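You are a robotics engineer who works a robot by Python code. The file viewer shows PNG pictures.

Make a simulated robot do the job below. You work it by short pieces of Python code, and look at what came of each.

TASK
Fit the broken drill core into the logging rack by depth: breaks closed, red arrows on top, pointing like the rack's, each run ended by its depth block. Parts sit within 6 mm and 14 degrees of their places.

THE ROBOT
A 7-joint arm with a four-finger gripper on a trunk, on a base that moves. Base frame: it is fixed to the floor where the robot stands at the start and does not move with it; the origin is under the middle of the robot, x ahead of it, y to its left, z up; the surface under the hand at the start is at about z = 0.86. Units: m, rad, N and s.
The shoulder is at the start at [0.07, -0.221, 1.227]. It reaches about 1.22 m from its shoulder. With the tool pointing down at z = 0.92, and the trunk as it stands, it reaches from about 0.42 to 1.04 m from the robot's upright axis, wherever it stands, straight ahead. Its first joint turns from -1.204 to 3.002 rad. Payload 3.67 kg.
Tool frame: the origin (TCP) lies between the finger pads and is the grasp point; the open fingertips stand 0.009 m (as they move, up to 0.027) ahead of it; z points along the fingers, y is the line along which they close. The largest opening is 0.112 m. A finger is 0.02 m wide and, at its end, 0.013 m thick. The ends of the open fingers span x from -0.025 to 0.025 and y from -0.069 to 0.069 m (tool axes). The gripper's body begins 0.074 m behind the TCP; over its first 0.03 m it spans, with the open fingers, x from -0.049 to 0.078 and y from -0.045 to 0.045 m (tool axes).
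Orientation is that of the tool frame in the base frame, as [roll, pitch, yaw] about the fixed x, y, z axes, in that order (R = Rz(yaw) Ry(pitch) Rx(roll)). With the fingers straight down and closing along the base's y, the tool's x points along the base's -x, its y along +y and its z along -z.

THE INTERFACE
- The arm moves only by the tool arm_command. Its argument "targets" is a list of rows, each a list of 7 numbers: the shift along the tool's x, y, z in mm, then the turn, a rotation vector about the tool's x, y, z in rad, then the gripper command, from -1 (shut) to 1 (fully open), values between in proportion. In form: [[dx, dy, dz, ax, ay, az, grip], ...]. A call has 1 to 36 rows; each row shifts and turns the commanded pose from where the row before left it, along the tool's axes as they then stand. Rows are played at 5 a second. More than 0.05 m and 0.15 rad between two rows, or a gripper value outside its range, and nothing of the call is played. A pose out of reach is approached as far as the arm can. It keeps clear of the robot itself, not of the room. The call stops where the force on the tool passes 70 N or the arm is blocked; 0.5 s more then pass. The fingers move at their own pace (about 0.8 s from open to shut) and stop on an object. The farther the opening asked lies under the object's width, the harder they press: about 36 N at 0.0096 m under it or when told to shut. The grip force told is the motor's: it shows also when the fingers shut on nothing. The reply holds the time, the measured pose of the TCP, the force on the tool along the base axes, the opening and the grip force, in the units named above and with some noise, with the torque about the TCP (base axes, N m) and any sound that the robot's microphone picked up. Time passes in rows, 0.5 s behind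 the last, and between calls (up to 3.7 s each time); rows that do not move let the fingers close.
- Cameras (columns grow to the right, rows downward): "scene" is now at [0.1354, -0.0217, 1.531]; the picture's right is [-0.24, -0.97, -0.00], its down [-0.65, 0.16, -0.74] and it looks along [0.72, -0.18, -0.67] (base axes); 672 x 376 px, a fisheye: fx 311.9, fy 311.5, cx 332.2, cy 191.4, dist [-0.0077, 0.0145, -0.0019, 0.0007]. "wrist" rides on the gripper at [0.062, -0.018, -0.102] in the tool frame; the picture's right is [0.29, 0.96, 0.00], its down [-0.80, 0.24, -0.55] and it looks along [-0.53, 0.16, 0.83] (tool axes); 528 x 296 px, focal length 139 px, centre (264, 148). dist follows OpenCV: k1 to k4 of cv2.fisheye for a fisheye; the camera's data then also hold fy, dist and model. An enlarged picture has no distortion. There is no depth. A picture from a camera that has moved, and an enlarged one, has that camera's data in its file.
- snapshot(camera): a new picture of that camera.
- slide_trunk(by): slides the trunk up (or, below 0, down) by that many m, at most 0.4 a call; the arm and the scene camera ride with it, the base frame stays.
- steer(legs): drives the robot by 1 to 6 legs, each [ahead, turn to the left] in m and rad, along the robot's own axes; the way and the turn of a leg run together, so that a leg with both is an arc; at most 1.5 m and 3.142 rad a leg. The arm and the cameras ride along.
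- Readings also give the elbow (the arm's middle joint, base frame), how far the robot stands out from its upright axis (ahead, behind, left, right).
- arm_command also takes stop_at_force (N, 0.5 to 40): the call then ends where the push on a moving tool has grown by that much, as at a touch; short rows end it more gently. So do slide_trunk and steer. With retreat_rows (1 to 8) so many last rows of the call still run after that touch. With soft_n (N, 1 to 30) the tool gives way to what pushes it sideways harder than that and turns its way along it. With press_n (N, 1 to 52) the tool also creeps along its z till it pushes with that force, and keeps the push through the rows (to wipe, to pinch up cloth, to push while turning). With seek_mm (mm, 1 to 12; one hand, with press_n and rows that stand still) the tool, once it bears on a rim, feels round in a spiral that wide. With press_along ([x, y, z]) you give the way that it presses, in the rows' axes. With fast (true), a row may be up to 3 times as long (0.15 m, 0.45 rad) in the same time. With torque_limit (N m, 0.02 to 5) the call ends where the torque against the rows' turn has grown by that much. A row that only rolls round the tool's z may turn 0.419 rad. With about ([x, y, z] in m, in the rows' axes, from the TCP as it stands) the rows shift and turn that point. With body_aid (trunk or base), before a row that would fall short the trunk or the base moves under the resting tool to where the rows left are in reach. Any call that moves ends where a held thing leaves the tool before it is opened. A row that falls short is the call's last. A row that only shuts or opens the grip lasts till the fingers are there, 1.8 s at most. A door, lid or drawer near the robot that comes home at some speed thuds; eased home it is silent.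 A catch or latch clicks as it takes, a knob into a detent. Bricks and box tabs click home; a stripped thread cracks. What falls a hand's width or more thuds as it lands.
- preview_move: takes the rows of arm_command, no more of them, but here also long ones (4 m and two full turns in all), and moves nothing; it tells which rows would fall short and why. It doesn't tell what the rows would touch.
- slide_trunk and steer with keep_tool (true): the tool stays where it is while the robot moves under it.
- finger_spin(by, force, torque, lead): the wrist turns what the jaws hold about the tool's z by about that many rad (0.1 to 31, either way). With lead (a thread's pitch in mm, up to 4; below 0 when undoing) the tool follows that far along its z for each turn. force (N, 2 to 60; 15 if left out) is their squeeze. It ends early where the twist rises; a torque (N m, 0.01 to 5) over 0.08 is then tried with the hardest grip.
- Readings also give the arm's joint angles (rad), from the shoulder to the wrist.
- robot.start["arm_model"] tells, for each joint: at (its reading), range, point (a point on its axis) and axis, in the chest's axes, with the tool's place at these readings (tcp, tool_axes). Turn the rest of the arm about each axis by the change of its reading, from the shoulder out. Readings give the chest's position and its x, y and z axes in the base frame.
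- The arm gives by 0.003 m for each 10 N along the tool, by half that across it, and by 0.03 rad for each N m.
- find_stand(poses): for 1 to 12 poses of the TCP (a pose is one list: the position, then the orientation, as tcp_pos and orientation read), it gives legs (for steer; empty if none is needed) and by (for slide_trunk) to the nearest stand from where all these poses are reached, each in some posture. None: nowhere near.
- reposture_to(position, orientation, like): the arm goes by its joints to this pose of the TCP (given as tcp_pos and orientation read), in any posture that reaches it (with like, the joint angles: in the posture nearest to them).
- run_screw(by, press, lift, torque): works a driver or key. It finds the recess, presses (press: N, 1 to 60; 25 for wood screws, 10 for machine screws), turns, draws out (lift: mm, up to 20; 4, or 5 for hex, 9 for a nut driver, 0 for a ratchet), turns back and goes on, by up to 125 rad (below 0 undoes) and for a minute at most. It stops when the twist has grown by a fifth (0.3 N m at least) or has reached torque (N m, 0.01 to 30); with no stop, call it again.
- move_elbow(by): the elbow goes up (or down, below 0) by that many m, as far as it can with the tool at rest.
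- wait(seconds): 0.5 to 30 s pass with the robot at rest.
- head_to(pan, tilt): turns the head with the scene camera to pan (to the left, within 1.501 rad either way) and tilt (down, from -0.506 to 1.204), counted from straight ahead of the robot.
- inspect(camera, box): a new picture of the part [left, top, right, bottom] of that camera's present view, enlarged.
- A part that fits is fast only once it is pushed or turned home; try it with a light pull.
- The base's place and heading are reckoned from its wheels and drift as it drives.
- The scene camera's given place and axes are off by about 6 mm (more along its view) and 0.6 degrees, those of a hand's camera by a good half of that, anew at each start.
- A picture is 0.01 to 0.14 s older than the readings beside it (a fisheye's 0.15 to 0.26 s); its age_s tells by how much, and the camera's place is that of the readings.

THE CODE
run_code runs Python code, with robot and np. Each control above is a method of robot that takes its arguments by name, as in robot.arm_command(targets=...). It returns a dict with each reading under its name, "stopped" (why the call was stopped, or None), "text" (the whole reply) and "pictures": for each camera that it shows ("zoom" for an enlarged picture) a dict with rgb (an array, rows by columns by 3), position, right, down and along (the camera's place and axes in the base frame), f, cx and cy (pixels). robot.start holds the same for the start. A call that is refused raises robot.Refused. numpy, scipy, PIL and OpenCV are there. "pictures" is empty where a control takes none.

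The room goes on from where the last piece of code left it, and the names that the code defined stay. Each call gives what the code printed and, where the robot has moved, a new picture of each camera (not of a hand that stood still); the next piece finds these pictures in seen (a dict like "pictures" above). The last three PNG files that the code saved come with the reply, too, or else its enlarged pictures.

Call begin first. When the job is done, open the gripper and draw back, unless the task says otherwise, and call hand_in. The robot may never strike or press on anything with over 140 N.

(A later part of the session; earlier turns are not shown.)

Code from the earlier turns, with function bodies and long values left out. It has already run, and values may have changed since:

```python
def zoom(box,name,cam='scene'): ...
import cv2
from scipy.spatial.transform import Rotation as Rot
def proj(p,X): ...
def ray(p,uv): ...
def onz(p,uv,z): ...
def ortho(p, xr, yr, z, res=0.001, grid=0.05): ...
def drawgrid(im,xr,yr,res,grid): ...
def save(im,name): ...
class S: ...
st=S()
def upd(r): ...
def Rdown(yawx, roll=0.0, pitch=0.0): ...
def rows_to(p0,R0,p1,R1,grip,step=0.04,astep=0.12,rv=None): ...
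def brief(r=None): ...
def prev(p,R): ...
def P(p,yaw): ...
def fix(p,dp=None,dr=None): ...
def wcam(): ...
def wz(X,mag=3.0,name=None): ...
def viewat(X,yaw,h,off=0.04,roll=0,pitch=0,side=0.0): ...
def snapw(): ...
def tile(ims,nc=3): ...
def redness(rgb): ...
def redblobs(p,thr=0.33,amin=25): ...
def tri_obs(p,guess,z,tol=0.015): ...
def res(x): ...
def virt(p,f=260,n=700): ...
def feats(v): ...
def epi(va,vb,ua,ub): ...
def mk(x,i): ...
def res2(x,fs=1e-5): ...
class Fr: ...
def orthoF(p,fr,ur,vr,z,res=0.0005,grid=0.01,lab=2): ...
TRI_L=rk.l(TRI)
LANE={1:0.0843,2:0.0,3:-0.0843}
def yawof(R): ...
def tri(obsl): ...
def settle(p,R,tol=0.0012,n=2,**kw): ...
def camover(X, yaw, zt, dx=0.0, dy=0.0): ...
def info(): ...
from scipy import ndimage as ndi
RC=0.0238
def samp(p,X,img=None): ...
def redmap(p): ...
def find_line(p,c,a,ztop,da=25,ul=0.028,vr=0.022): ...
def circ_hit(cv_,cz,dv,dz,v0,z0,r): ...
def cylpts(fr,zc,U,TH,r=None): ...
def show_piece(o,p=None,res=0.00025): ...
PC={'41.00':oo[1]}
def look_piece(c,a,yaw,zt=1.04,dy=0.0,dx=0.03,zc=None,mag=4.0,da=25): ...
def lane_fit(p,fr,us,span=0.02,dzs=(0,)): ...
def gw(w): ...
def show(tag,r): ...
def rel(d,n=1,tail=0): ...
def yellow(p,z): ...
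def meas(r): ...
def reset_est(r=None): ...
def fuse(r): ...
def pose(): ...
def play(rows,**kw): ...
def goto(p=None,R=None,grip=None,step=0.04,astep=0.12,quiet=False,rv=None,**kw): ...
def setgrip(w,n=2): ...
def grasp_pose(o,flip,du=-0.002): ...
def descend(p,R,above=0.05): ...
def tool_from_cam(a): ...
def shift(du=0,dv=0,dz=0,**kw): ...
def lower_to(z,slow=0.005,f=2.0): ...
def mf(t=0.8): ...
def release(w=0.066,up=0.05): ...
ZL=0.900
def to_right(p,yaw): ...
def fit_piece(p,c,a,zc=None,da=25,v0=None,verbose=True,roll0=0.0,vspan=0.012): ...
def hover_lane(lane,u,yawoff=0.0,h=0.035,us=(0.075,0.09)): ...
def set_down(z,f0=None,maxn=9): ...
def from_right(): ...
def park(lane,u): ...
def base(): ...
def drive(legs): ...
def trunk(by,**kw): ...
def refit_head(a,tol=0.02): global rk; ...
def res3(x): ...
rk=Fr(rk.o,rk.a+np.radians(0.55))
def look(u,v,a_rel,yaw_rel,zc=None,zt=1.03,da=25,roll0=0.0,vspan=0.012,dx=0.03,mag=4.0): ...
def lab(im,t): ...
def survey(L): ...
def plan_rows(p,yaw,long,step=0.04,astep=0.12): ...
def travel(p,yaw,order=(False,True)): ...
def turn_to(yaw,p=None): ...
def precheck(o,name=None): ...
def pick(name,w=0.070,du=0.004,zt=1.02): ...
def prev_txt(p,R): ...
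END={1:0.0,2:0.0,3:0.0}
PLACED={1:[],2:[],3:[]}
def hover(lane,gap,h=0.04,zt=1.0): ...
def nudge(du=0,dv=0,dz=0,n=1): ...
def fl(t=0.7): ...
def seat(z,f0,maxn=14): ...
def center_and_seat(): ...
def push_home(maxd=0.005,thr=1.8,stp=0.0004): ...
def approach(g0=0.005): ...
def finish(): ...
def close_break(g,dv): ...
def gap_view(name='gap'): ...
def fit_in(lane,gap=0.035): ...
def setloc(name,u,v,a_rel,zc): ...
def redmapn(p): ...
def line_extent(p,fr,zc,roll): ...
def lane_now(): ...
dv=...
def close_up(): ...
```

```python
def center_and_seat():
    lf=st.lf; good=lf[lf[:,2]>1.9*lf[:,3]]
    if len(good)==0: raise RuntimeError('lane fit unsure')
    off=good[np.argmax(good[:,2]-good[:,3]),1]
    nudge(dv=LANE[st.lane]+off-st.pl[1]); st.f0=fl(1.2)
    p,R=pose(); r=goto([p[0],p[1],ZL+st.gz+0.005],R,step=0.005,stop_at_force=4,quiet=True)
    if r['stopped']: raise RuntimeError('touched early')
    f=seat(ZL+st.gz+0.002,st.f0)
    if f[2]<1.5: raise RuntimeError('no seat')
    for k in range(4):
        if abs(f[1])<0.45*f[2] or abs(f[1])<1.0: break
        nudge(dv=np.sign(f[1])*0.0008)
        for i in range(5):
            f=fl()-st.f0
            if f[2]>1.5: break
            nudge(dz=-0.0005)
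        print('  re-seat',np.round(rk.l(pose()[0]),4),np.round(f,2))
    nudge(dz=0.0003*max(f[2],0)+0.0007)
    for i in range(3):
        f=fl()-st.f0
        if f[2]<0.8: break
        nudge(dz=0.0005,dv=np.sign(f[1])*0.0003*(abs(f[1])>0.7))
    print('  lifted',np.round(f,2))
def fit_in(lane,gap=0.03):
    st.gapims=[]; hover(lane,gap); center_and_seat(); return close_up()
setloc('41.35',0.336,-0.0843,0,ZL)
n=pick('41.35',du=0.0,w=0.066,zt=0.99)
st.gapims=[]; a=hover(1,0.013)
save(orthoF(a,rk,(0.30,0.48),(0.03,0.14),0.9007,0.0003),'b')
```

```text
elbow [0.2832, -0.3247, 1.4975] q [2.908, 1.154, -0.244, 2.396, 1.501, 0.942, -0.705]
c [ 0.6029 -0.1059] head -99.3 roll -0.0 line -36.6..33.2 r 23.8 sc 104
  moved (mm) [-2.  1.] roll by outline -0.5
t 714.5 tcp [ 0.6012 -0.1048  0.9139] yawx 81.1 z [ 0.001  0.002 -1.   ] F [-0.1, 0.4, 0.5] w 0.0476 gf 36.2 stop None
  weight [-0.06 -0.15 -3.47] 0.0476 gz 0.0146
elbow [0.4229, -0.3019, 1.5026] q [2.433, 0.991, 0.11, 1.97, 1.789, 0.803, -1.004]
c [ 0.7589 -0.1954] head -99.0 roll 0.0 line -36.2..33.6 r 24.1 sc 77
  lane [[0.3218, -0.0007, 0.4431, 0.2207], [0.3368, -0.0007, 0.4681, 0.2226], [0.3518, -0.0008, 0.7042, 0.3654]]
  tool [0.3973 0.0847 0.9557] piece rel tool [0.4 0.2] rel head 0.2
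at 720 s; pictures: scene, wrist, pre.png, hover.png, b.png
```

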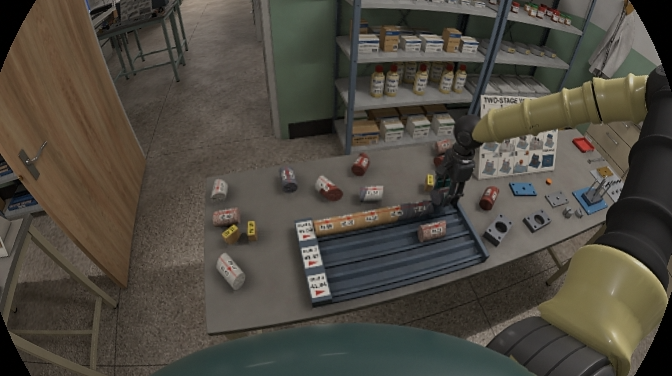

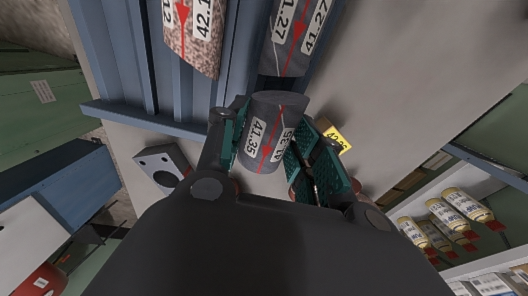

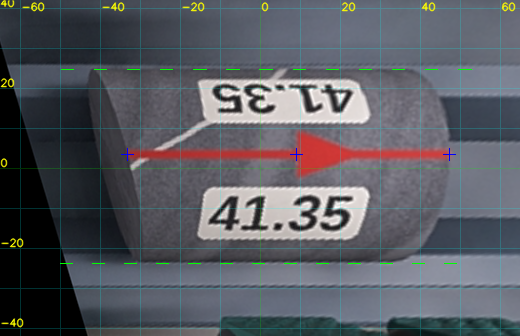

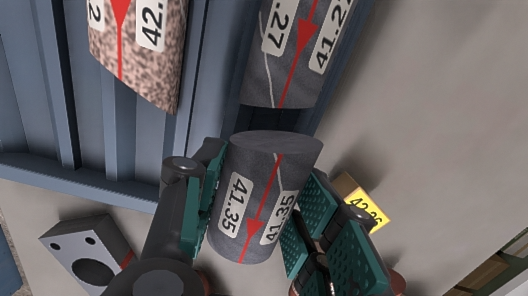

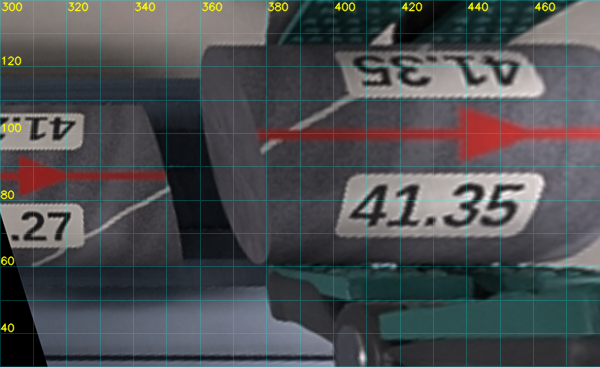

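```python
center_and_seat(); a=close_up()
save(orthoF(a,rk,(0.36,0.48),(0.04,0.13),0.9007,0.0002),'b')
```

```text
seat at [0.3969 0.0844 0.9133] df [ 0.24 -0.96  2.1 ] steps 7
  lifted [ 0.05 -1.21  0.18]
  after slide [-0.   0.  -0.1]
  gap 7.6 mm dv -0.5 ref 81 lo -10 held start err -0.0
  gap 1.8 mm dv -0.2 ref 88 lo -2 held start err -0.4
  pushed 3.2 mm [[0.1, 0.2, -0.3], [0.2, -0.2, -0.1], [0.4, 0.1, -0.3], [2.8, 0.2, 0.9]] at [0.3826 0.084  0.9148]
  gap 0.0 mm dv -1.1 ref 84 lo 66 held start err 0.2
  before release [4.6 0.  2.1]
  placed 41.35 base at [0.3847 0.0841] head 0.0 lane [0.0838 0.0831] start 0.3485 prev end 0.3476
  END {1: 0.41745176772966297, 2: 0.0, 3: 0.0}
at 755 s; pictures: scene, wrist, gap.png, placed.png, b.png
```

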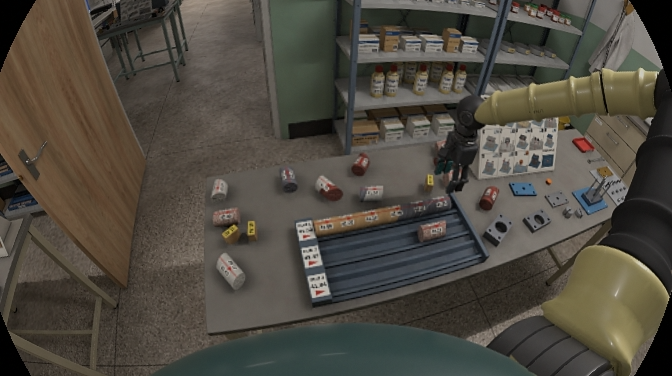

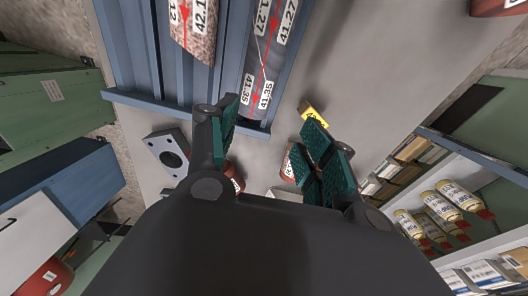

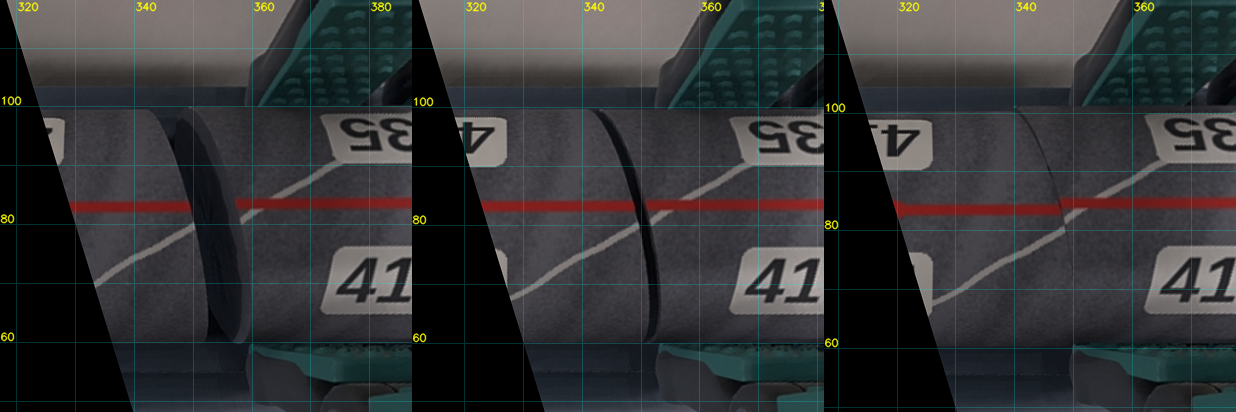

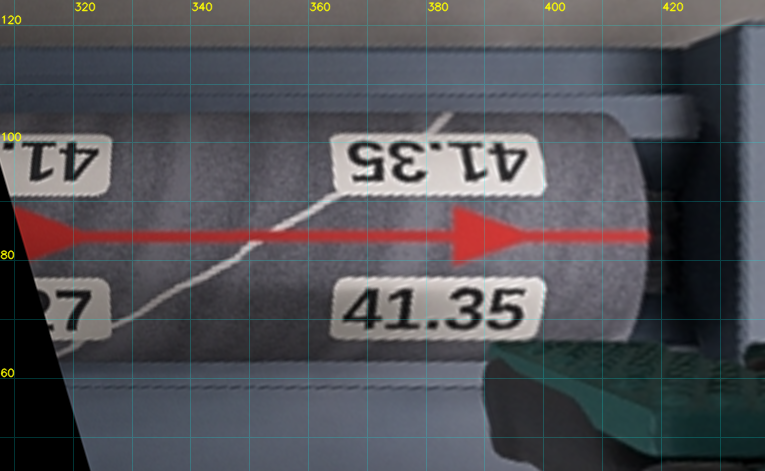

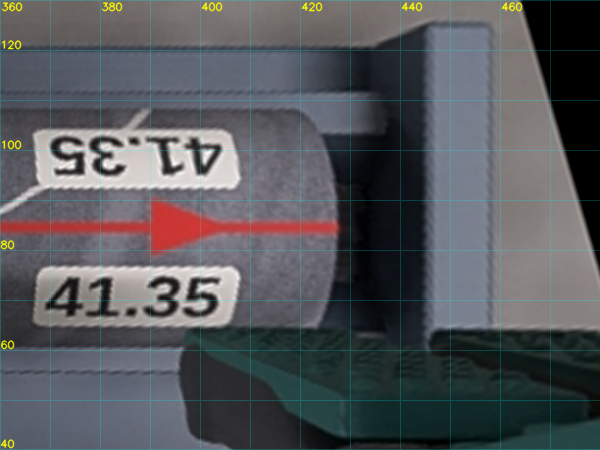

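```python
goto(pose()[0]+[0,0,0.04],quiet=True)
Bc=rk.w([-0.2,0.122,0.9]); bv=[]
for dx,dy in ((0.03,0.0),(0.12,0.0),(0.04,-0.11),(-0.02,0.10)):
    p,R=camover(Bc,np.degrees(rk.a)+180,1.02,dx,dy); travel(p,yawof(R)); upd(robot.wait(seconds=0.5)); info()
    bv.append(wz(Bc,3.2))
save(cv2.resize(tile([b['rgb'] for b in bv],2),None,fx=1.5,fy=1.5,interpolation=cv2.INTER_CUBIC),'a')
```

```text
elbow [0.7126, 0.0574, 1.5675] q [2.145, 0.117, 0.726, 1.836, 2.114, 0.787, -0.318]
elbow [0.7312, 0.1194, 1.5511] q [2.1, -0.007, 0.803, 1.723, 2.154, 0.838, -0.279]
elbow [0.6898, 0.0974, 1.6129] q [2.246, 0.045, 0.721, 2.072, 2.046, 0.651, -0.086]
elbow [0.7256, 0.0118, 1.5267] q [2.059, 0.201, 0.728, 1.641, 2.135, 0.895, -0.538]
at 766 s; pictures: scene, wrist, a.png
```

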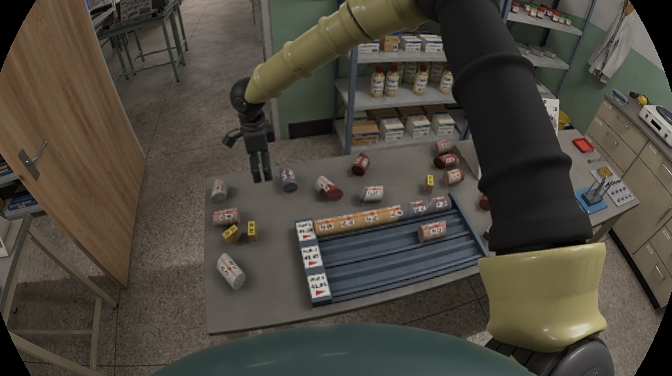

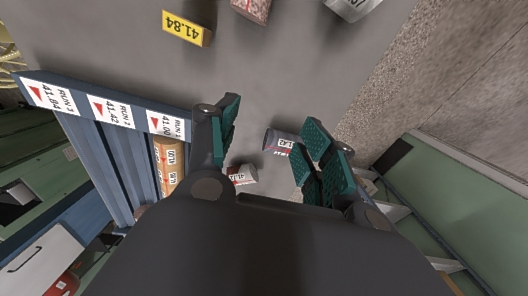

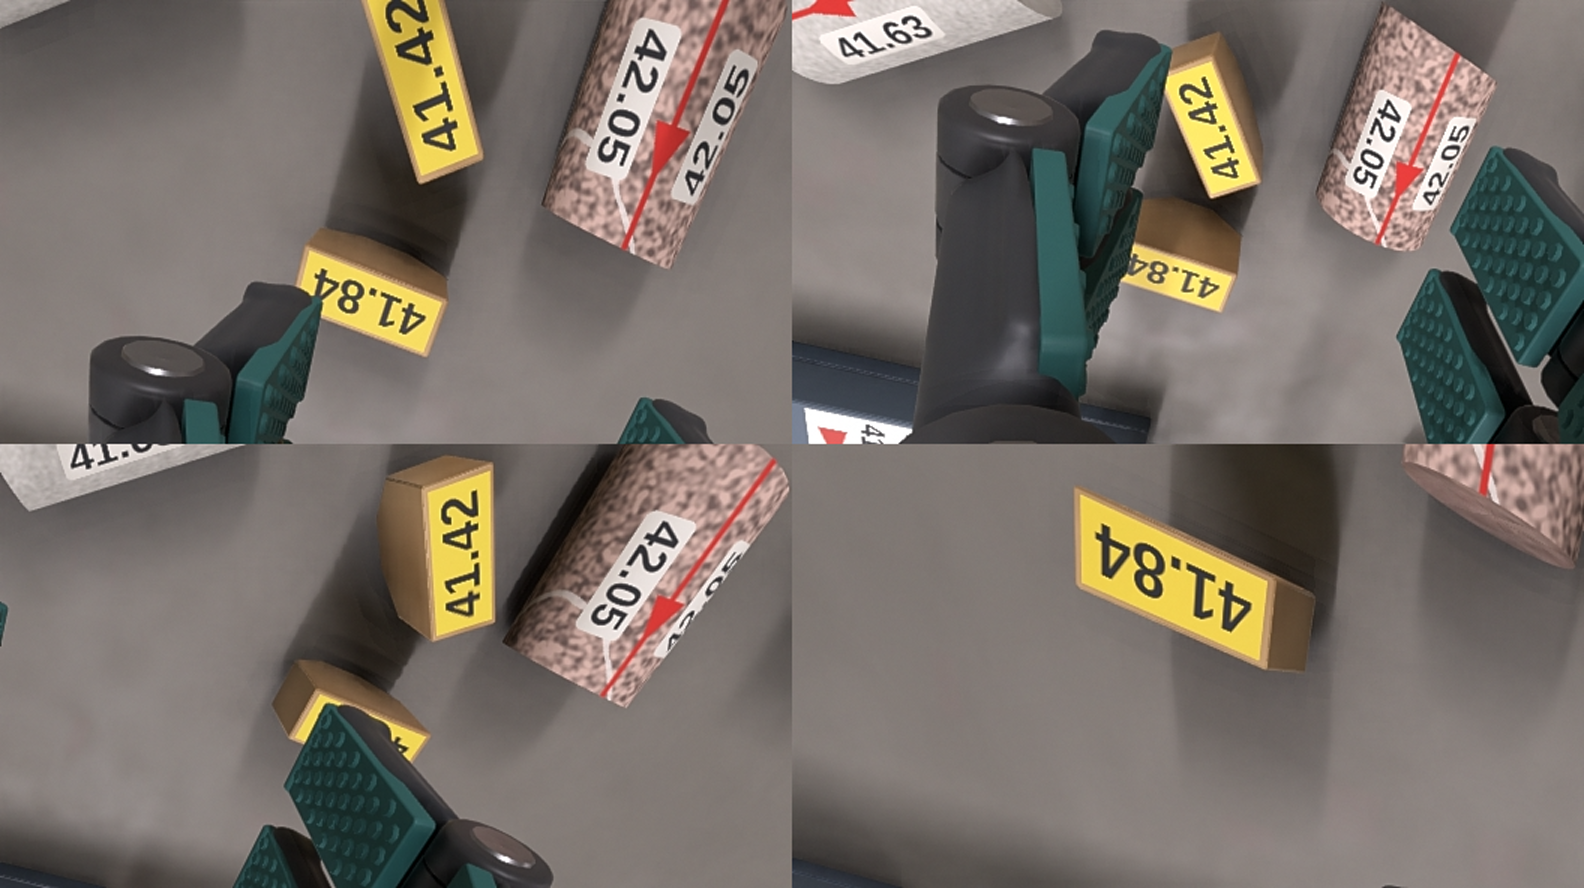

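```python
k=1/1.5
for a_,b_ in [((305,246),(282,44)),((447,300),(480,135)),((428,356),(476,226))]:
    X,e=tri([(bv[0],np.array(a_)*k),(bv[3],np.array(b_)*k)]); print('41.84',np.round(rk.l(X),4),e)
for a_,b_ in [((470,184),(495,178)),((423,198),(434,197)),((415,55),(493,18))]:
    X,e=tri([(bv[1],np.array(a_)*k),(bv[2],np.array(b_)*k)]); print('41.42',np.round(rk.l(X),4),e)
save(tile([orthoF(b,rk,(-0.29,-0.13),(0.06,0.22),0.915,0.0003) for b in bv[1:]],3),'a')
```

```text
41.84 [-0.1816  0.0955  0.9084] [0.0004, 0.0004]
41.84 [-0.1785  0.1415  0.9092] [0.0006, 0.0006]
41.84 [-0.1592  0.1409  0.9077] [0.0005, 0.0005]
41.42 [-0.2185  0.1414  0.9079] [0.0006, 0.0006]
41.42 [-0.2073  0.1267  0.9063] [0.0005, 0.0005]
41.42 [-0.2568  0.1125  0.9107] [0.0001, 0.0001]
at 766 s; pictures: a.png
```

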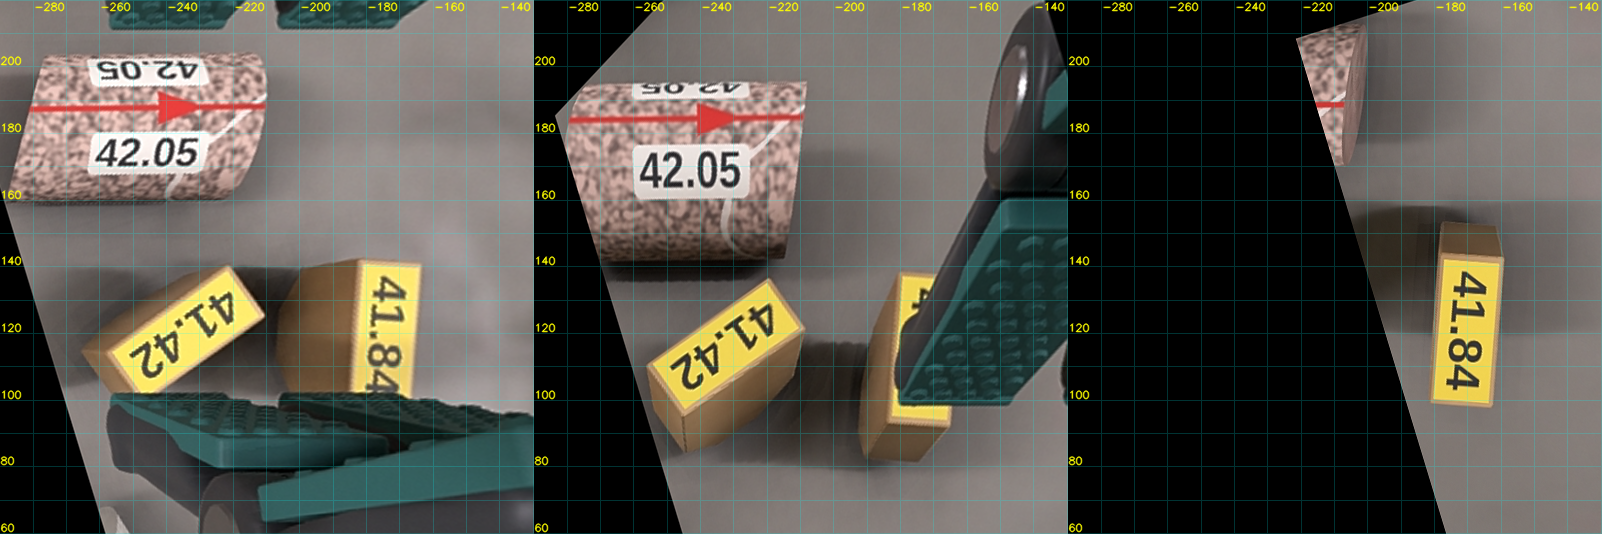

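```python
travel(rk.w([0.2,0.1,1.03]),rk.a+np.pi); info()
trunk(0.06); info()
for q in ([0.04,-0.0843,0.914],[0.14,-0.0843,0.914],[0.14,-0.0843,1.0],[0.08,-0.0843,1.0],[0.539,0.348,0.903]):
    print(q,prev_txt(rk.w(q),Rdown(rk.a+np.pi)))
travel(rk.w([0.5,0.07,1.04]),rk.a+np.radians(200)); info()
n=pick('41.84',du=0.0,w=0.070); info()
```

```text
elbow [0.5202, -0.2126, 1.5767] q [2.384, 0.714, 0.344, 2.105, 1.89, 0.798, -0.679]
trunk [-0.817, 0.023] None
elbow [0.5222, -0.2121, 1.635] q [2.382, 0.712, 0.346, 2.103, 1.888, 0.799, -0.675]
[0.04, -0.0843, 0.914] every row is in reach
[0.14, -0.0843, 0.914] every row is in reach
[0.14, -0.0843, 1.0] every row is in reach
[0.08, -0.0843, 1.0] every row is in reach
[0.539, 0.348, 0.903] every row is in reach
elbow [0.3304, -0.3347, 1.5285] q [2.641, 1.173, -0.01, 1.887, 1.778, 0.962, -1.546]
elbow [0.3109, -0.3421, 1.4988] q [2.648, 1.239, -0.019, 1.731, 1.799, 1.016, -2.044]
c [ 0.7204 -0.3845] head -61.1 roll 0.0 line -41.6..35.6 r 23.5 sc 65
  moved (mm) [-1.2 -0.8] roll by outline -0.2
t 782.3 tcp [ 0.7196 -0.3826  0.9042] yawx 118.9 z [ 0.     0.003 -1.   ] F [0.0, 1.7, 2.6] w 0.0478 gf 35.9 stop None
  weight [ 0.19 -0.2  -5.14] 0.0478 gz 0.0155
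elbow [0.3037, -0.3473, 1.4939] q [2.655, 1.255, -0.016, 1.74, 1.782, 1.026, -2.033]
at 787 s; pictures: scene, wrist, pre.png
```

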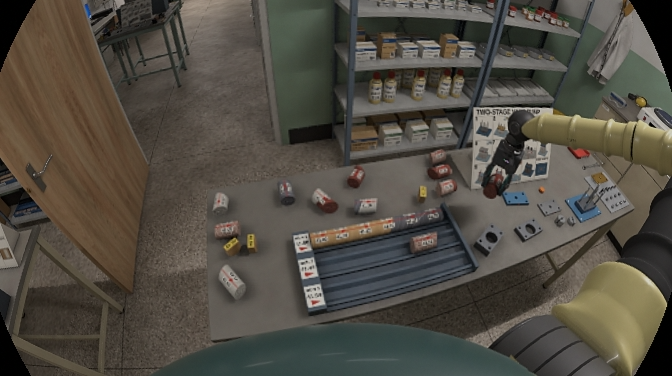

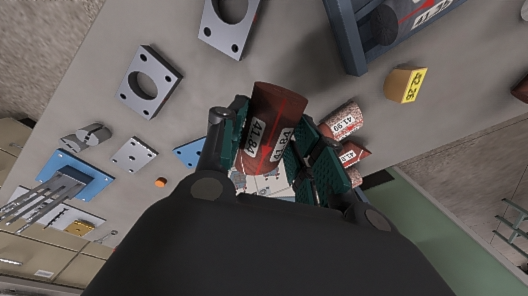

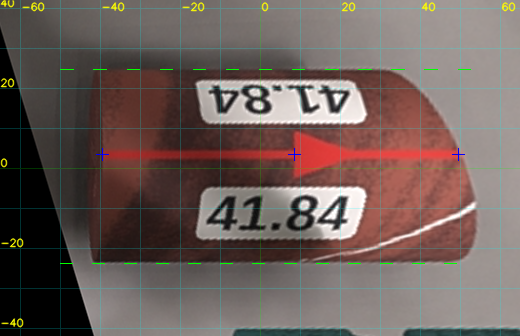

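```python
def first_in(lane):
    a=hover(lane,0.012); center_and_seat()
    upd(robot.wait(seconds=0.5)); a=wz(pose()[0]+pose()[1]@np.array([0.04,0,0]),1.6); pl=rk.l(tool_from_cam(a)[0])
    o=tri_obs(a,rk.w(TRI_L),0.9007,tol=0.01); off=np.mean([rk.l(o[k][1])[0]-TRI_L[k][0] for k in o]) if o else 0.0
    g=pl[0]+st.s-off; print('  to wall %.1f'%(g*1e3),'tri off %.1f'%(off*1e3),len(o))
    nudge(du=-(g-0.0025),n=4); f=push_home(0.006)
    if f[0]<1.5: raise RuntimeError('no wall')
    a=finish(); save(orthoF(a,rk,(-0.04,0.09),(LANE[lane]-0.04,LANE[lane]+0.04),0.9007,0.00017),'b')
first_in(3)
```

```text
elbow [0.6427, -0.1794, 1.5073] q [1.958, 0.609, 0.576, 2.423, 1.169, 0.841, 0.243]
c [0.647  0.1662] head -98.8 roll 0.0 line -41.2..35.8 r 24.1 sc 53
  lane [[0.012, 0.0004, 1.5324, 0.6425]]
  tool [ 0.0572 -0.0826  0.9546] piece rel tool [ 1.2 -0.2] rel head 0.3
  seat at [ 0.0544 -0.0852  0.9148] df [ 0.22 -0.05  4.65] steps 8
  lifted [0.1  0.83 0.51]
  to wall 14.1 tri off 0.3 1
  pushed 3.6 mm [[0.8, 3.0, 2.1], [0.0, 0.9, 1.5], [1.0, 0.8, 0.5], [2.8, 1.4, 2.7]] at [ 0.0394 -0.0863  0.9165]
  before release [2.9 1.4 2.6]
  placed 41.84 base at [ 0.0429 -0.0854] head 0.2 lane [-0.0839 -0.0839] start 0.0017 prev end 0.0000
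  END {1: 0.41745176772966297, 2: 0.0, 3: 0.07872310901505847}
at 825 s; pictures: scene, wrist, hover.png, placed.png, b.png
```

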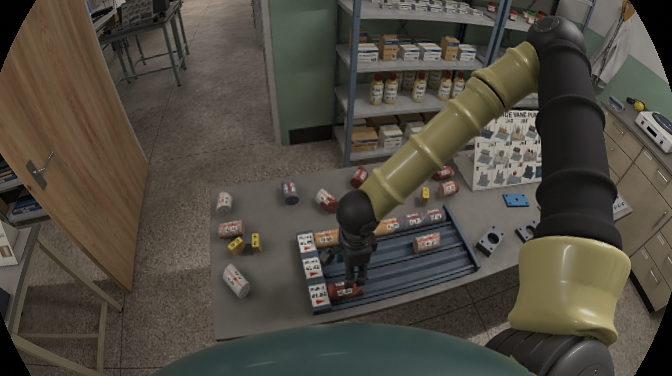

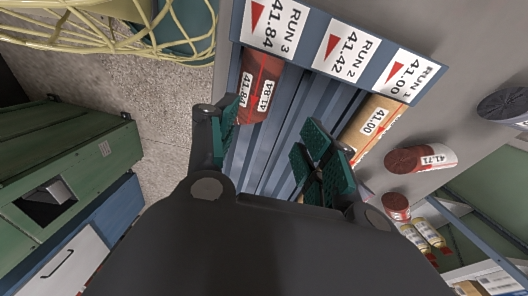

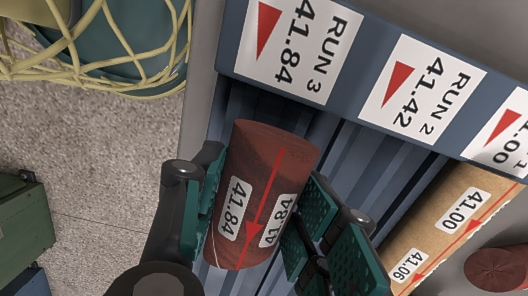

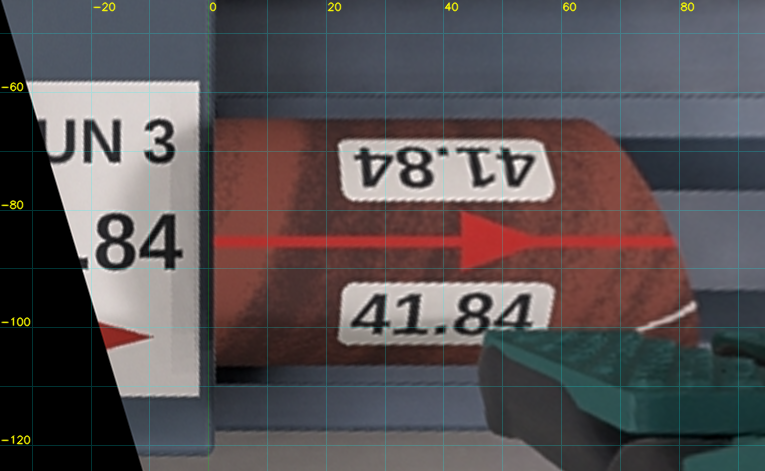

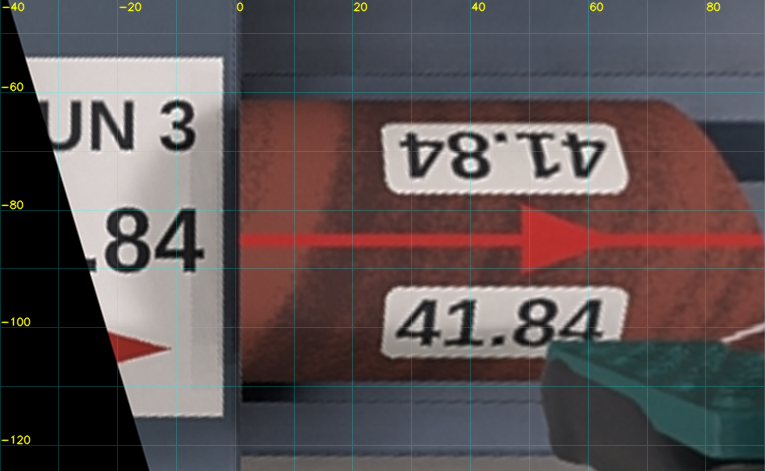

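```python
goto(pose()[0]+[0,0,0.02],quiet=True); travel(rk.w([0.3,0.1,1.03]),rk.a+np.pi)
PC['42.20']=look(0.539,0.345,12,190,zt=1.01,dx=0.08,vspan=0.003,mag=3.4)
save(show_piece(PC['42.20']),'a')
f=PC['41.92']['fr']
for k in('41.99','42.20'):
    g=PC[k]['fr']; print(k,np.round([f.l(g.w([x,0,0]))[:2] for x in(-0.035,0,0.03)],4).tolist())
a=wz(rk.w([0.52,0.27,0.89]),1.6); save(orthoF(a,f,(-0.08,0.13),(-0.12,0.12),0.889,0.0004),'b')
```

```text
c [ 0.9971 -0.3821] head -85.7 roll -1.2 line -35.6..28.4 r 23.5 sc 69
   rack frame [0.5442 0.3497] rel head 13.4 q [1.806, 0.81, 0.696, 1.005, 2.133, 1.101, -1.745] elbow [0.5897, -0.2523, 1.432]
41.99 [[0.0032, -0.0728], [-0.0318, -0.0727], [-0.0618, -0.0726]]
42.20 [[0.0007, 0.0724], [0.0355, 0.0755], [0.0654, 0.0782]]
at 831 s; pictures: scene, wrist, a.png, b.png
```

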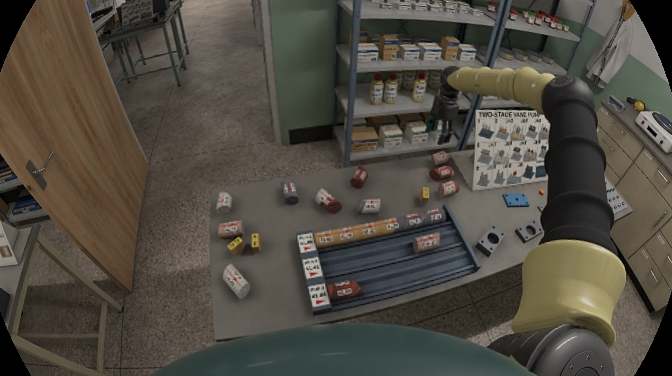

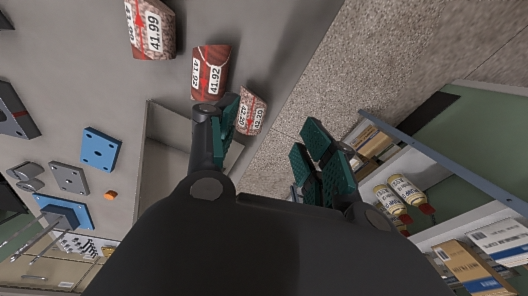

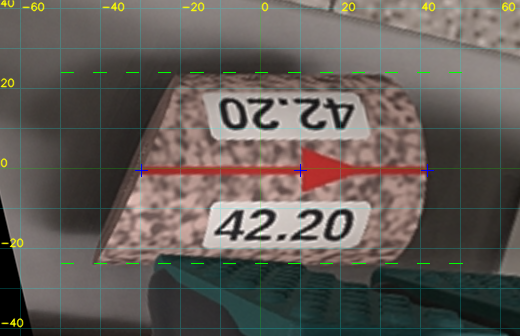

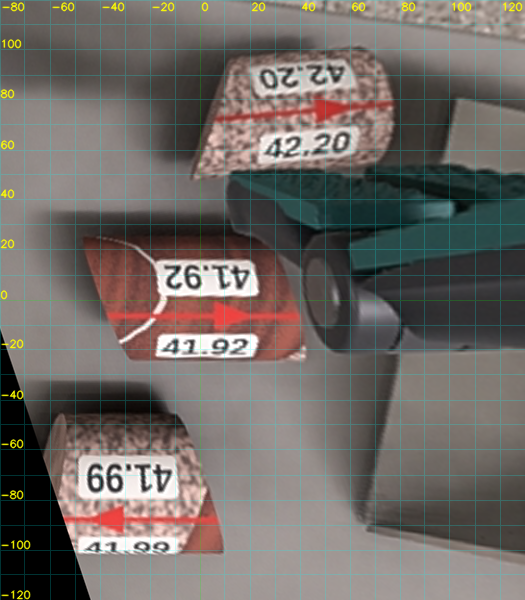

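```python
def pick(name,w=0.070,du=0.004,zt=1.02,twice=True):
    o=PC[name]; p,R=grasp_pose(o,True,du); st.grip=gw(w)
    q=pose()[0]
    if q[2]<zt-0.005: goto([q[0],q[1],zt],quiet=True)
    travel(np.array([p[0],p[1],zt]),yawof(R)); info()
    t=prev_txt(p,R)
    if not t.startswith('every'): raise RuntimeError(t)
    goto(p+[0,0,0.055],R,step=0.02,quiet=True)
    for hh in ((0.024,0.0) if twice else (0.0,)):
        upd(robot.wait(seconds=0.5)); n,d=precheck(o,'pre')
        if np.abs(d[:2]).max()>0.005 or abs((n['u1']-n['u0'])-(o['u1']-o['u0']))>0.004 or abs((n['fr'].a-o['fr'].a+np.pi)%(2*np.pi)-np.pi)>0.05: raise RuntimeError('piece not where it was')
        pt,Rt=tool_from_cam(n['view']); p2,R2=grasp_pose(n,True,du)
        p0,R0=pose(); tgt=p0+(p2-pt); tgt[2]=0.5*(tgt[2]+p[2]); print('  lateral %.1f'%((p2-pt)@R2[:,1]*1e3))
        Rn=R0@Rot.from_rotvec([0,0,Rot.from_matrix(Rt.T@R2).as_rotvec()[2]]).as_matrix()
        goto([tgt[0],tgt[1],p0[2]-0.004],Rn,quiet=True)
        r=goto(tgt+[0,0,hh],Rn,stop_at_force=4,step=0.008,quiet=True)
        if r['stopped']: raise RuntimeError('stopped on the way down')
    setgrip(0.034,2); brief()
    if not 0.045<st.r['width']<0.051: raise RuntimeError('odd width')
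    a=wz(tgt,2.2); st.gz=tool_from_cam(a)[0][2]-o['zc']
    goto(tgt+[0,0,0.05],Rn,step=0.01,quiet=True); f=mf(0.6); print('  weight',f,st.r['width'],'gz %.4f'%st.gz)
    goto([tgt[0],tgt[1],zt],Rn,quiet=True)
    st.held=name; st.du=du
    return n
n=pick('41.92',du=0.0,w=0.058,zt=1.005)
```

```text
elbow [0.5038, -0.3015, 1.4637] q [1.977, 0.974, 0.576, 1.326, 2.0, 1.023, -1.588]
c [ 0.9222 -0.3451] head -91.2 roll 0.0 line -38.2..30.4 r 23.5 sc 69
  moved (mm) [-0.4  0. ] roll by outline -0.2
  lateral 2.1
c [ 0.9231 -0.3453] head -91.0 roll 0.0 line -38.2..30.4 r 23.5 sc 63
  moved (mm) [-0.2  0.9] roll by outline -0.5
  lateral -0.5
t 839.6 tcp [ 0.9227 -0.3446  0.9043] yawx 89.2 z [-0.001  0.    -1.   ] F [-0.4, -0.2, 0.5] w 0.0476 gf 36.1 stop None
  weight [ 0.15  0.25 -4.21] 0.0476 gz 0.0148
at 842 s; pictures: scene, wrist, pre.png
```

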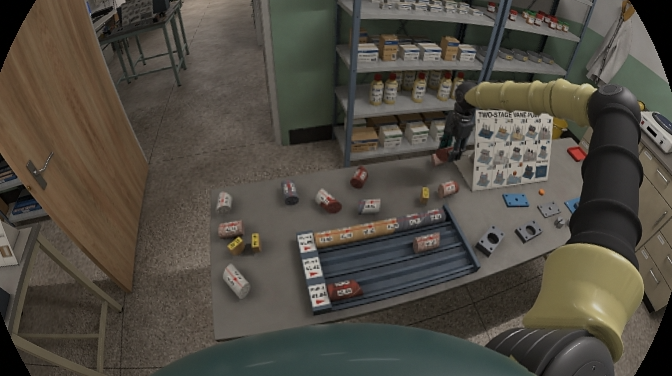

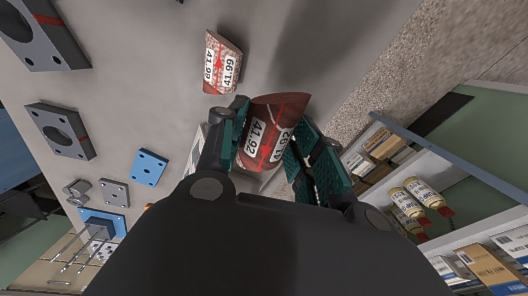

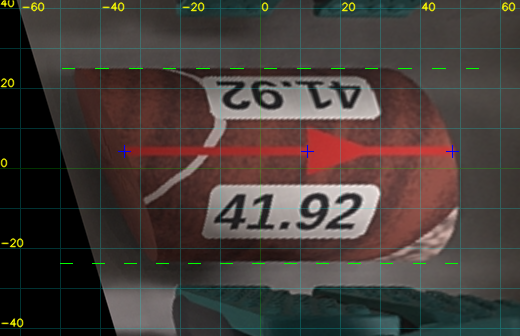

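```python
goto(rk.w([0.44,0.2,1.02]),quiet=True)
a=fit_in(3,0.025)
```

```text
elbow [0.5423, -0.2662, 1.4981] q [2.012, 0.859, 0.475, 2.431, 1.152, 0.874, 0.009]
c [0.6306 0.0811] head -99.4 roll 0.0 line -37.6..30.0 r 24.1 sc 48
  lane [[0.0665, -0.0013, 1.0466, 0.4985], [0.0815, -0.0014, 1.2035, 0.5707], [0.0965, -0.0012, 1.5334, 0.6714]]
  tool [ 0.1443 -0.0852  0.9568] piece rel tool [ 0.6 -0.3] rel head -0.3
  seat at [ 0.1435 -0.0841  0.915 ] df [ 0.18 -0.19  2.02] steps 10
  lifted [ 0.4  -0.01 -0.19]
t 868.5 tcp [0.6342 0.097  0.9155] yawx 80.8 z [-0.002  0.002 -1.   ] F [-1.2, 0.8, -2.6] w 0.0476 gf 36.2 stop stopped in row 7: the force on the tool changed by as much as was asked; the commanded pose now lies on the row's line, as far along as the tool got
Traceback (most recent call last):
  File "code78", line 3, in <module>
    a=fit_in(3,0.025)
  File "code70", line 26, in fit_in
    st.gapims=[]; hover(lane,gap); center_and_seat(); return close_up()
                                                             ~~~~~~~~^^
  File "code68", line 3, in close_up
    g,dv=approach(0.007)
         ~~~~~~~~^^^^^^^
  File "code59", line 15, in approach
    if r['stopped']: raise RuntimeError('stopped while sliding')
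                     ^^^^^^^^^^^^^^^^^^^^^^^^^^^^^^^^^^^^^^^^^^^
RuntimeError: stopped while sliding
at 869 s; pictures: scene, wrist, hover.png
```

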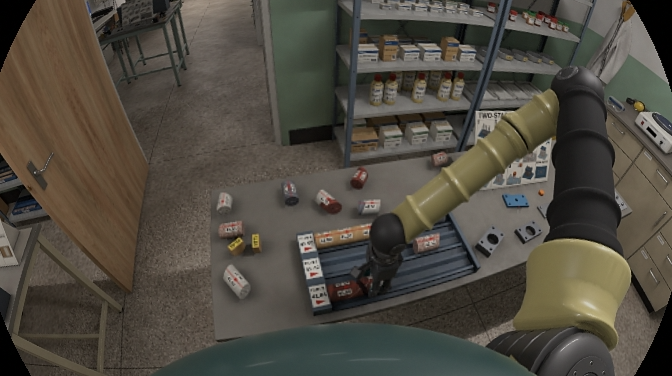

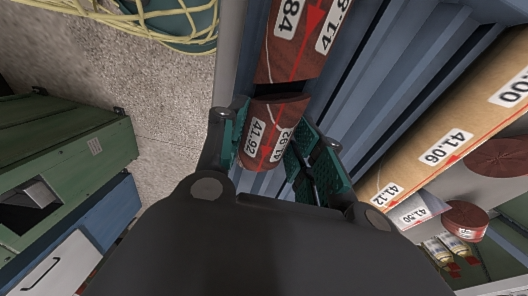

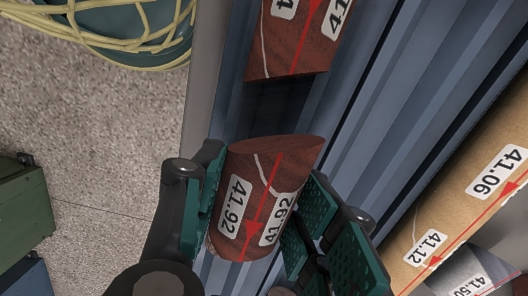

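```python
def approach(g0=0.007):
    d=st.pl[0]+st.s-END[st.lane]-g0
    if d>0.002:
        nudge(dz=0.0015); p,R=pose(); r=goto(p-rk.R[:,0]*d,R,step=0.003,stop_at_force=5,quiet=True)
        if r['stopped']: raise RuntimeError('stopped while sliding')
        nudge(dz=-0.0015)
    print('  after slide',np.round(fl()-st.f0,1)); return gap_view()
def close_from(g,dv):
    if not 0.001<g<0.0135: raise RuntimeError('odd gap')
    for i in range(3):
        if g<=0.004: break
        nudge(du=-(g-0.0025),dv=float(np.clip(dv*0.6,-0.0012,0.0012)),n=4); g,dv=gap_view()
    f=fl()-st.f0; print('  force',np.round(f,1))
    if f[2]>1.2: nudge(dz=0.0006,dv=0.0004*np.sign(f[1])*(abs(f[1])>0.8))
    f,g=close_break(g,dv*0.7)
    if f[0]>1.5 and g<0.0008: return finish()
    raise RuntimeError('break not closed')
def close_up(): return close_from(*approach())
print(fl()-st.f0); g,dv=gap_view(); a=close_from(g,dv)
```

```text
[-0.4814252  -1.03938914  2.21      ]
  gap 13.9 mm dv -1.2 ref 107 lo -3 held start err -0.1
Traceback (most recent call last):
  File "code79", line 20, in <module>
    print(fl()-st.f0); g,dv=gap_view(); a=close_from(g,dv)
                                          ~~~~~~~~~~^^^^^^
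  File "code79", line 10, in close_from
    if not 0.001<g<0.0135: raise RuntimeError('odd gap')
                           ^^^^^^^^^^^^^^^^^^^^^^^^^^^^^
RuntimeError: odd gap
at 870 s; pictures: scene, wrist, gap.png
```

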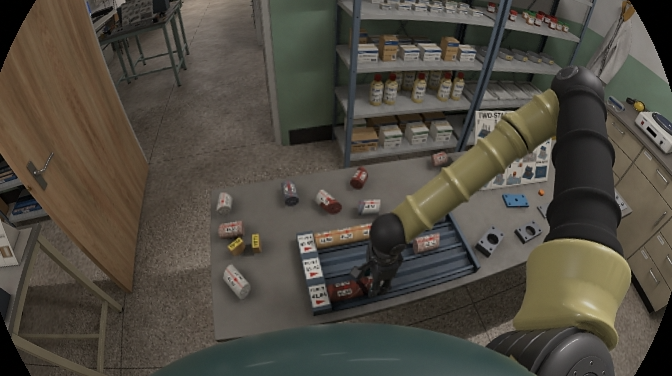

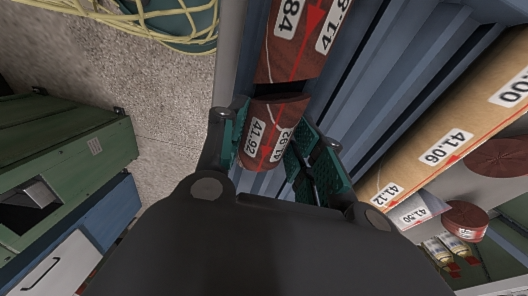

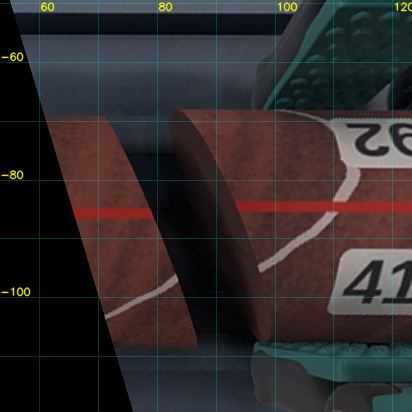

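```python
nudge(dz=0.0016,dv=-0.0005); print(fl()-st.f0); nudge(du=-0.008,n=4); print(fl()-st.f0)
g,dv=gap_view(); a=close_from(g,dv)
```

```text
[-0.05739795  0.29462769  0.18      ]
[0.20127199 0.38676813 0.        ]
  gap 7.6 mm dv -1.5 ref 98 lo 2 held start err 0.3
  gap 2.2 mm dv -1.5 ref 111 lo 28 held start err 0.4
  force [ 0.3 -0.  -0. ]
  pushed 0.8 mm [[0.1, 0.3, 0.3], [1.1, 0.7, -0.3], [2.7, 1.8, 1.3]] at [ 0.1143 -0.086   0.9165]
  gap 0.0 mm dv 0.6 ref 96 lo 59 held start err 0.5
  before release [0.4 2.  2.5]
  placed 41.92 base at [ 0.1183 -0.0852] head 0.0 lane [-0.0849 -0.0847] start 0.0805 prev end 0.0787
  END {1: 0.41745176772966297, 2: 0.0, 3: 0.14865659594939112}
at 888 s; pictures: scene, wrist, gap.png, placed.png
```

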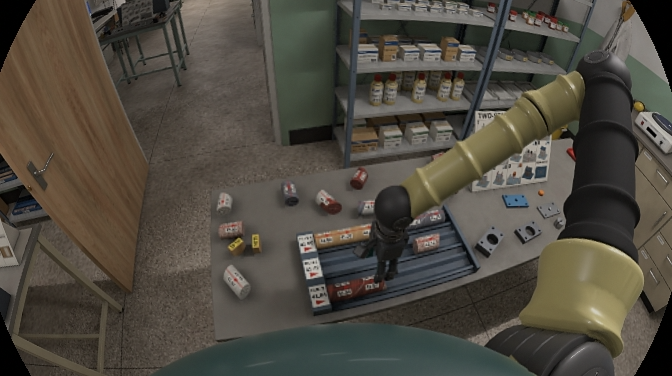

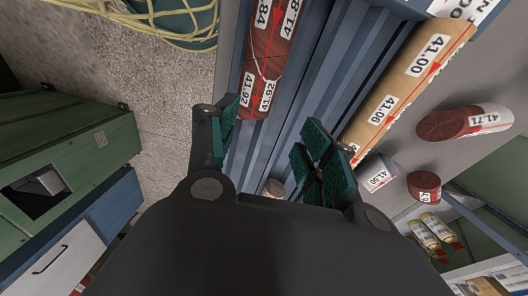

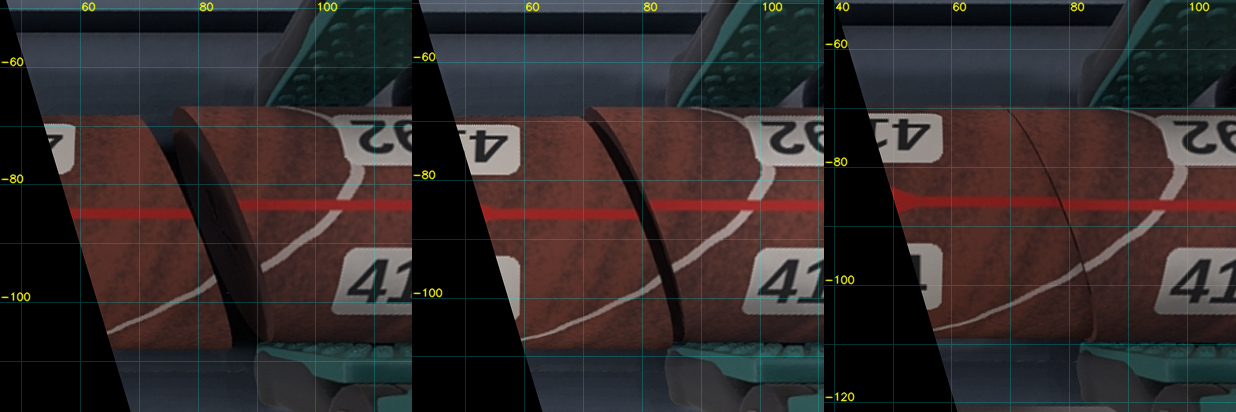

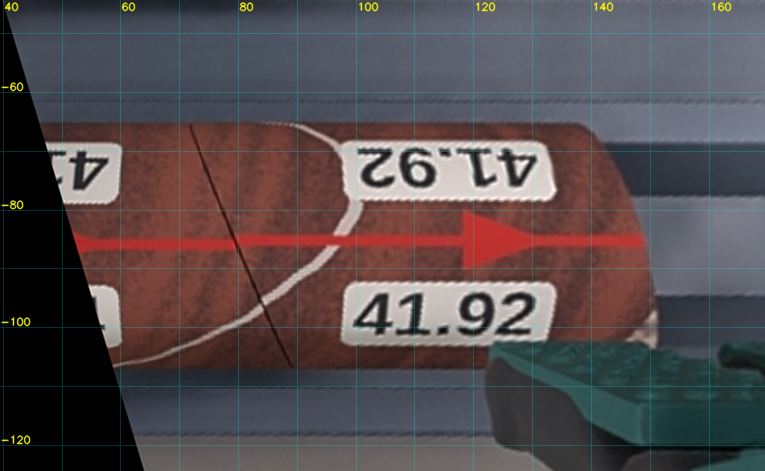

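```python
def finish():
    for i in range(5):
        nudge(dz=-0.0005); f=fl()-st.f0
        if f[2]>1.5: break
    for i in range(4):
        if f[0]>3.0 or np.linalg.norm(f)>7: break
        nudge(du=-0.0003); f=fl()-st.f0
    print('  before release',np.round(f,1))
    setgrip(0.052,1); setgrip(0.064,2); p,R=pose(); goto(p+[0,0,0.03],R,step=0.007,quiet=True)
    name=st.held; lane=st.lane; o=PC[name]; uc=rk.l(p)[0]-st.du; st.held=None
    q,Rq=camover(rk.w([uc,LANE[lane],0]),np.degrees(rk.a)+180,1.0 if lane<3 else 0.99,0.04)
    goto(q,Rq,quiet=True); upd(robot.wait(seconds=0.5))
    c=rk.w([uc,LANE[lane],0.915]); a=wz(rk.w([uc-0.012,LANE[lane],0.915]),2.4); st.last=a
    save(orthoF(a,rk,(uc-0.075,uc+0.055),(LANE[lane]-0.04,LANE[lane]+0.04),ZL+RC,0.00017),'placed')
    sc_,ang,vl=find_line(a,c,rk.a,ZL+RC,3,ul=0.024); fr=Fr(Fr(c,ang).w([0,vl,0]),ang)
    us=np.arange(-0.012,0.012,0.0001); U,Vv=np.meshgrid(us,np.r_[np.arange(-0.0042,-0.0025,0.0002),np.arange(0.0025,0.0042,0.0002)])
    pr=samp(a,fr.w(np.stack([U,Vv,np.full_like(U,ZL+RC-0.0003)],-1)),redmapn(a)).mean(0); ub=us[np.argmax(ndi.gaussian_filter1d(pr,3,order=1))]
    q=rk.l(fr.w([ub,0,0]))
    lf=lane_fit(a,rk,[min(uc+0.0,0.43),min(uc+0.02,0.43)],span=0.006)
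    print('  placed',name,'base at',np.round(q[:2],4),'head %.1f'%np.degrees(ang-rk.a),'lane',np.round(lf[:,1]+LANE[lane],4),'start %.4f'%(q[0]+o['u0']),'prev end %.4f'%END[lane])
    END[lane]=float(q[0]+o['u1']); PLACED[lane].append((name,float(q[0]))); print('  END',END)
    return a
goto(pose()[0]+[0,0,0.02],quiet=True); travel(rk.w([0.3,0.12,1.02]),rk.a+np.radians(100)); travel(rk.w([0.38,0.17,1.02]),rk.a+np.radians(8)); info()
n=pick('41.99',du=0.002,w=0.068,zt=1.0)
goto(rk.w([0.38,0.15,1.02]),quiet=True); travel(rk.w([0.3,0.05,1.02]),rk.a+np.radians(150)); info()
a=fit_in(3,0.025)
```

```text
elbow [0.4626, -0.3017, 1.5166] q [2.208, 0.998, 0.426, 1.791, 1.82, 0.948, 1.962]
elbow [0.4448, -0.3224, 1.4845] q [2.152, 1.066, 0.431, 1.583, 1.881, 0.972, 1.707]
c [ 0.8496 -0.3137] head 89.0 roll 0.0 line -33.6..26.2 r 23.5 sc 77
  moved (mm) [-1.2  0.3] roll by outline -0.2
  lateral 1.3
c [ 0.85   -0.3133] head 88.9 roll 0.0 line -33.6..26.2 r 23.8 sc 78
  moved (mm) [-0.8 -0. ] roll by outline -0.2
  lateral -0.1
t 904.2 tcp [ 0.8487 -0.312   0.9025] yawx -91.0 z [ 0.002 -0.003 -1.   ] F [0.1, 0.5, 0.4] w 0.0477 gf 35.9 stop None
  weight [ 0.19  0.34 -2.88] 0.0477 gz 0.0143
elbow [0.4089, -0.3259, 1.503] q [2.278, 1.107, 0.417, 2.136, 1.567, 0.998, -0.183]
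elbow [0.4571, -0.3176, 1.4796] q [2.096, 1.049, 0.393, 2.416, 1.171, 0.918, -0.209]
c [0.6229 0.02  ] head -99.0 roll 0.0 line -33.2..25.0 r 24.1 sc 54
  lane [[0.1345, -0.0002, 1.2604, 0.5103], [0.1495, -0.0003, 1.3429, 0.4749], [0.1645, -0.0003, 1.8122, 0.6614]]
  tool [ 0.2093 -0.083   0.9552] piece rel tool [-2.8 -0.5] rel head 0.2
  seat at [ 0.2097 -0.085   0.9155] df [0.44 1.52 2.18] steps 5
  re-seat [ 0.2099 -0.0846  0.9151] [-1.59 -0.1   3.51]
  lifted [-0.28 -0.    0.33]
  after slide [-0.2  0.1  0.1]
  gap 8.2 mm dv 0.1 ref 99 lo -3 held start err 0.2
  gap 3.3 mm dv -1.3 ref 96 lo 3 held start err 0.5
  force [0.1 0.4 0. ]
  pushed 2.8 mm [[0.7, 0.6, 0.1], [1.8, 0.8, -0.7], [1.5, 1.0, -0.7], [4.2, 0.7, -0.4]] at [ 0.1821 -0.0855  0.9162]
  gap 0.0 mm dv 0.5 ref 96 lo 61 held start err 0.9
  before release [3.3 1.6 3.6]
  placed 41.99 base at [ 0.1808 -0.0857] head 0.2 lane [-0.0862 -0.0862] start 0.1470 prev end 0.1487
  END {1: 0.41745176772966297, 2: 0.0, 3: 0.20619490443722335}
at 959 s; pictures: scene, wrist, hover.png, gap.png, placed.png
```

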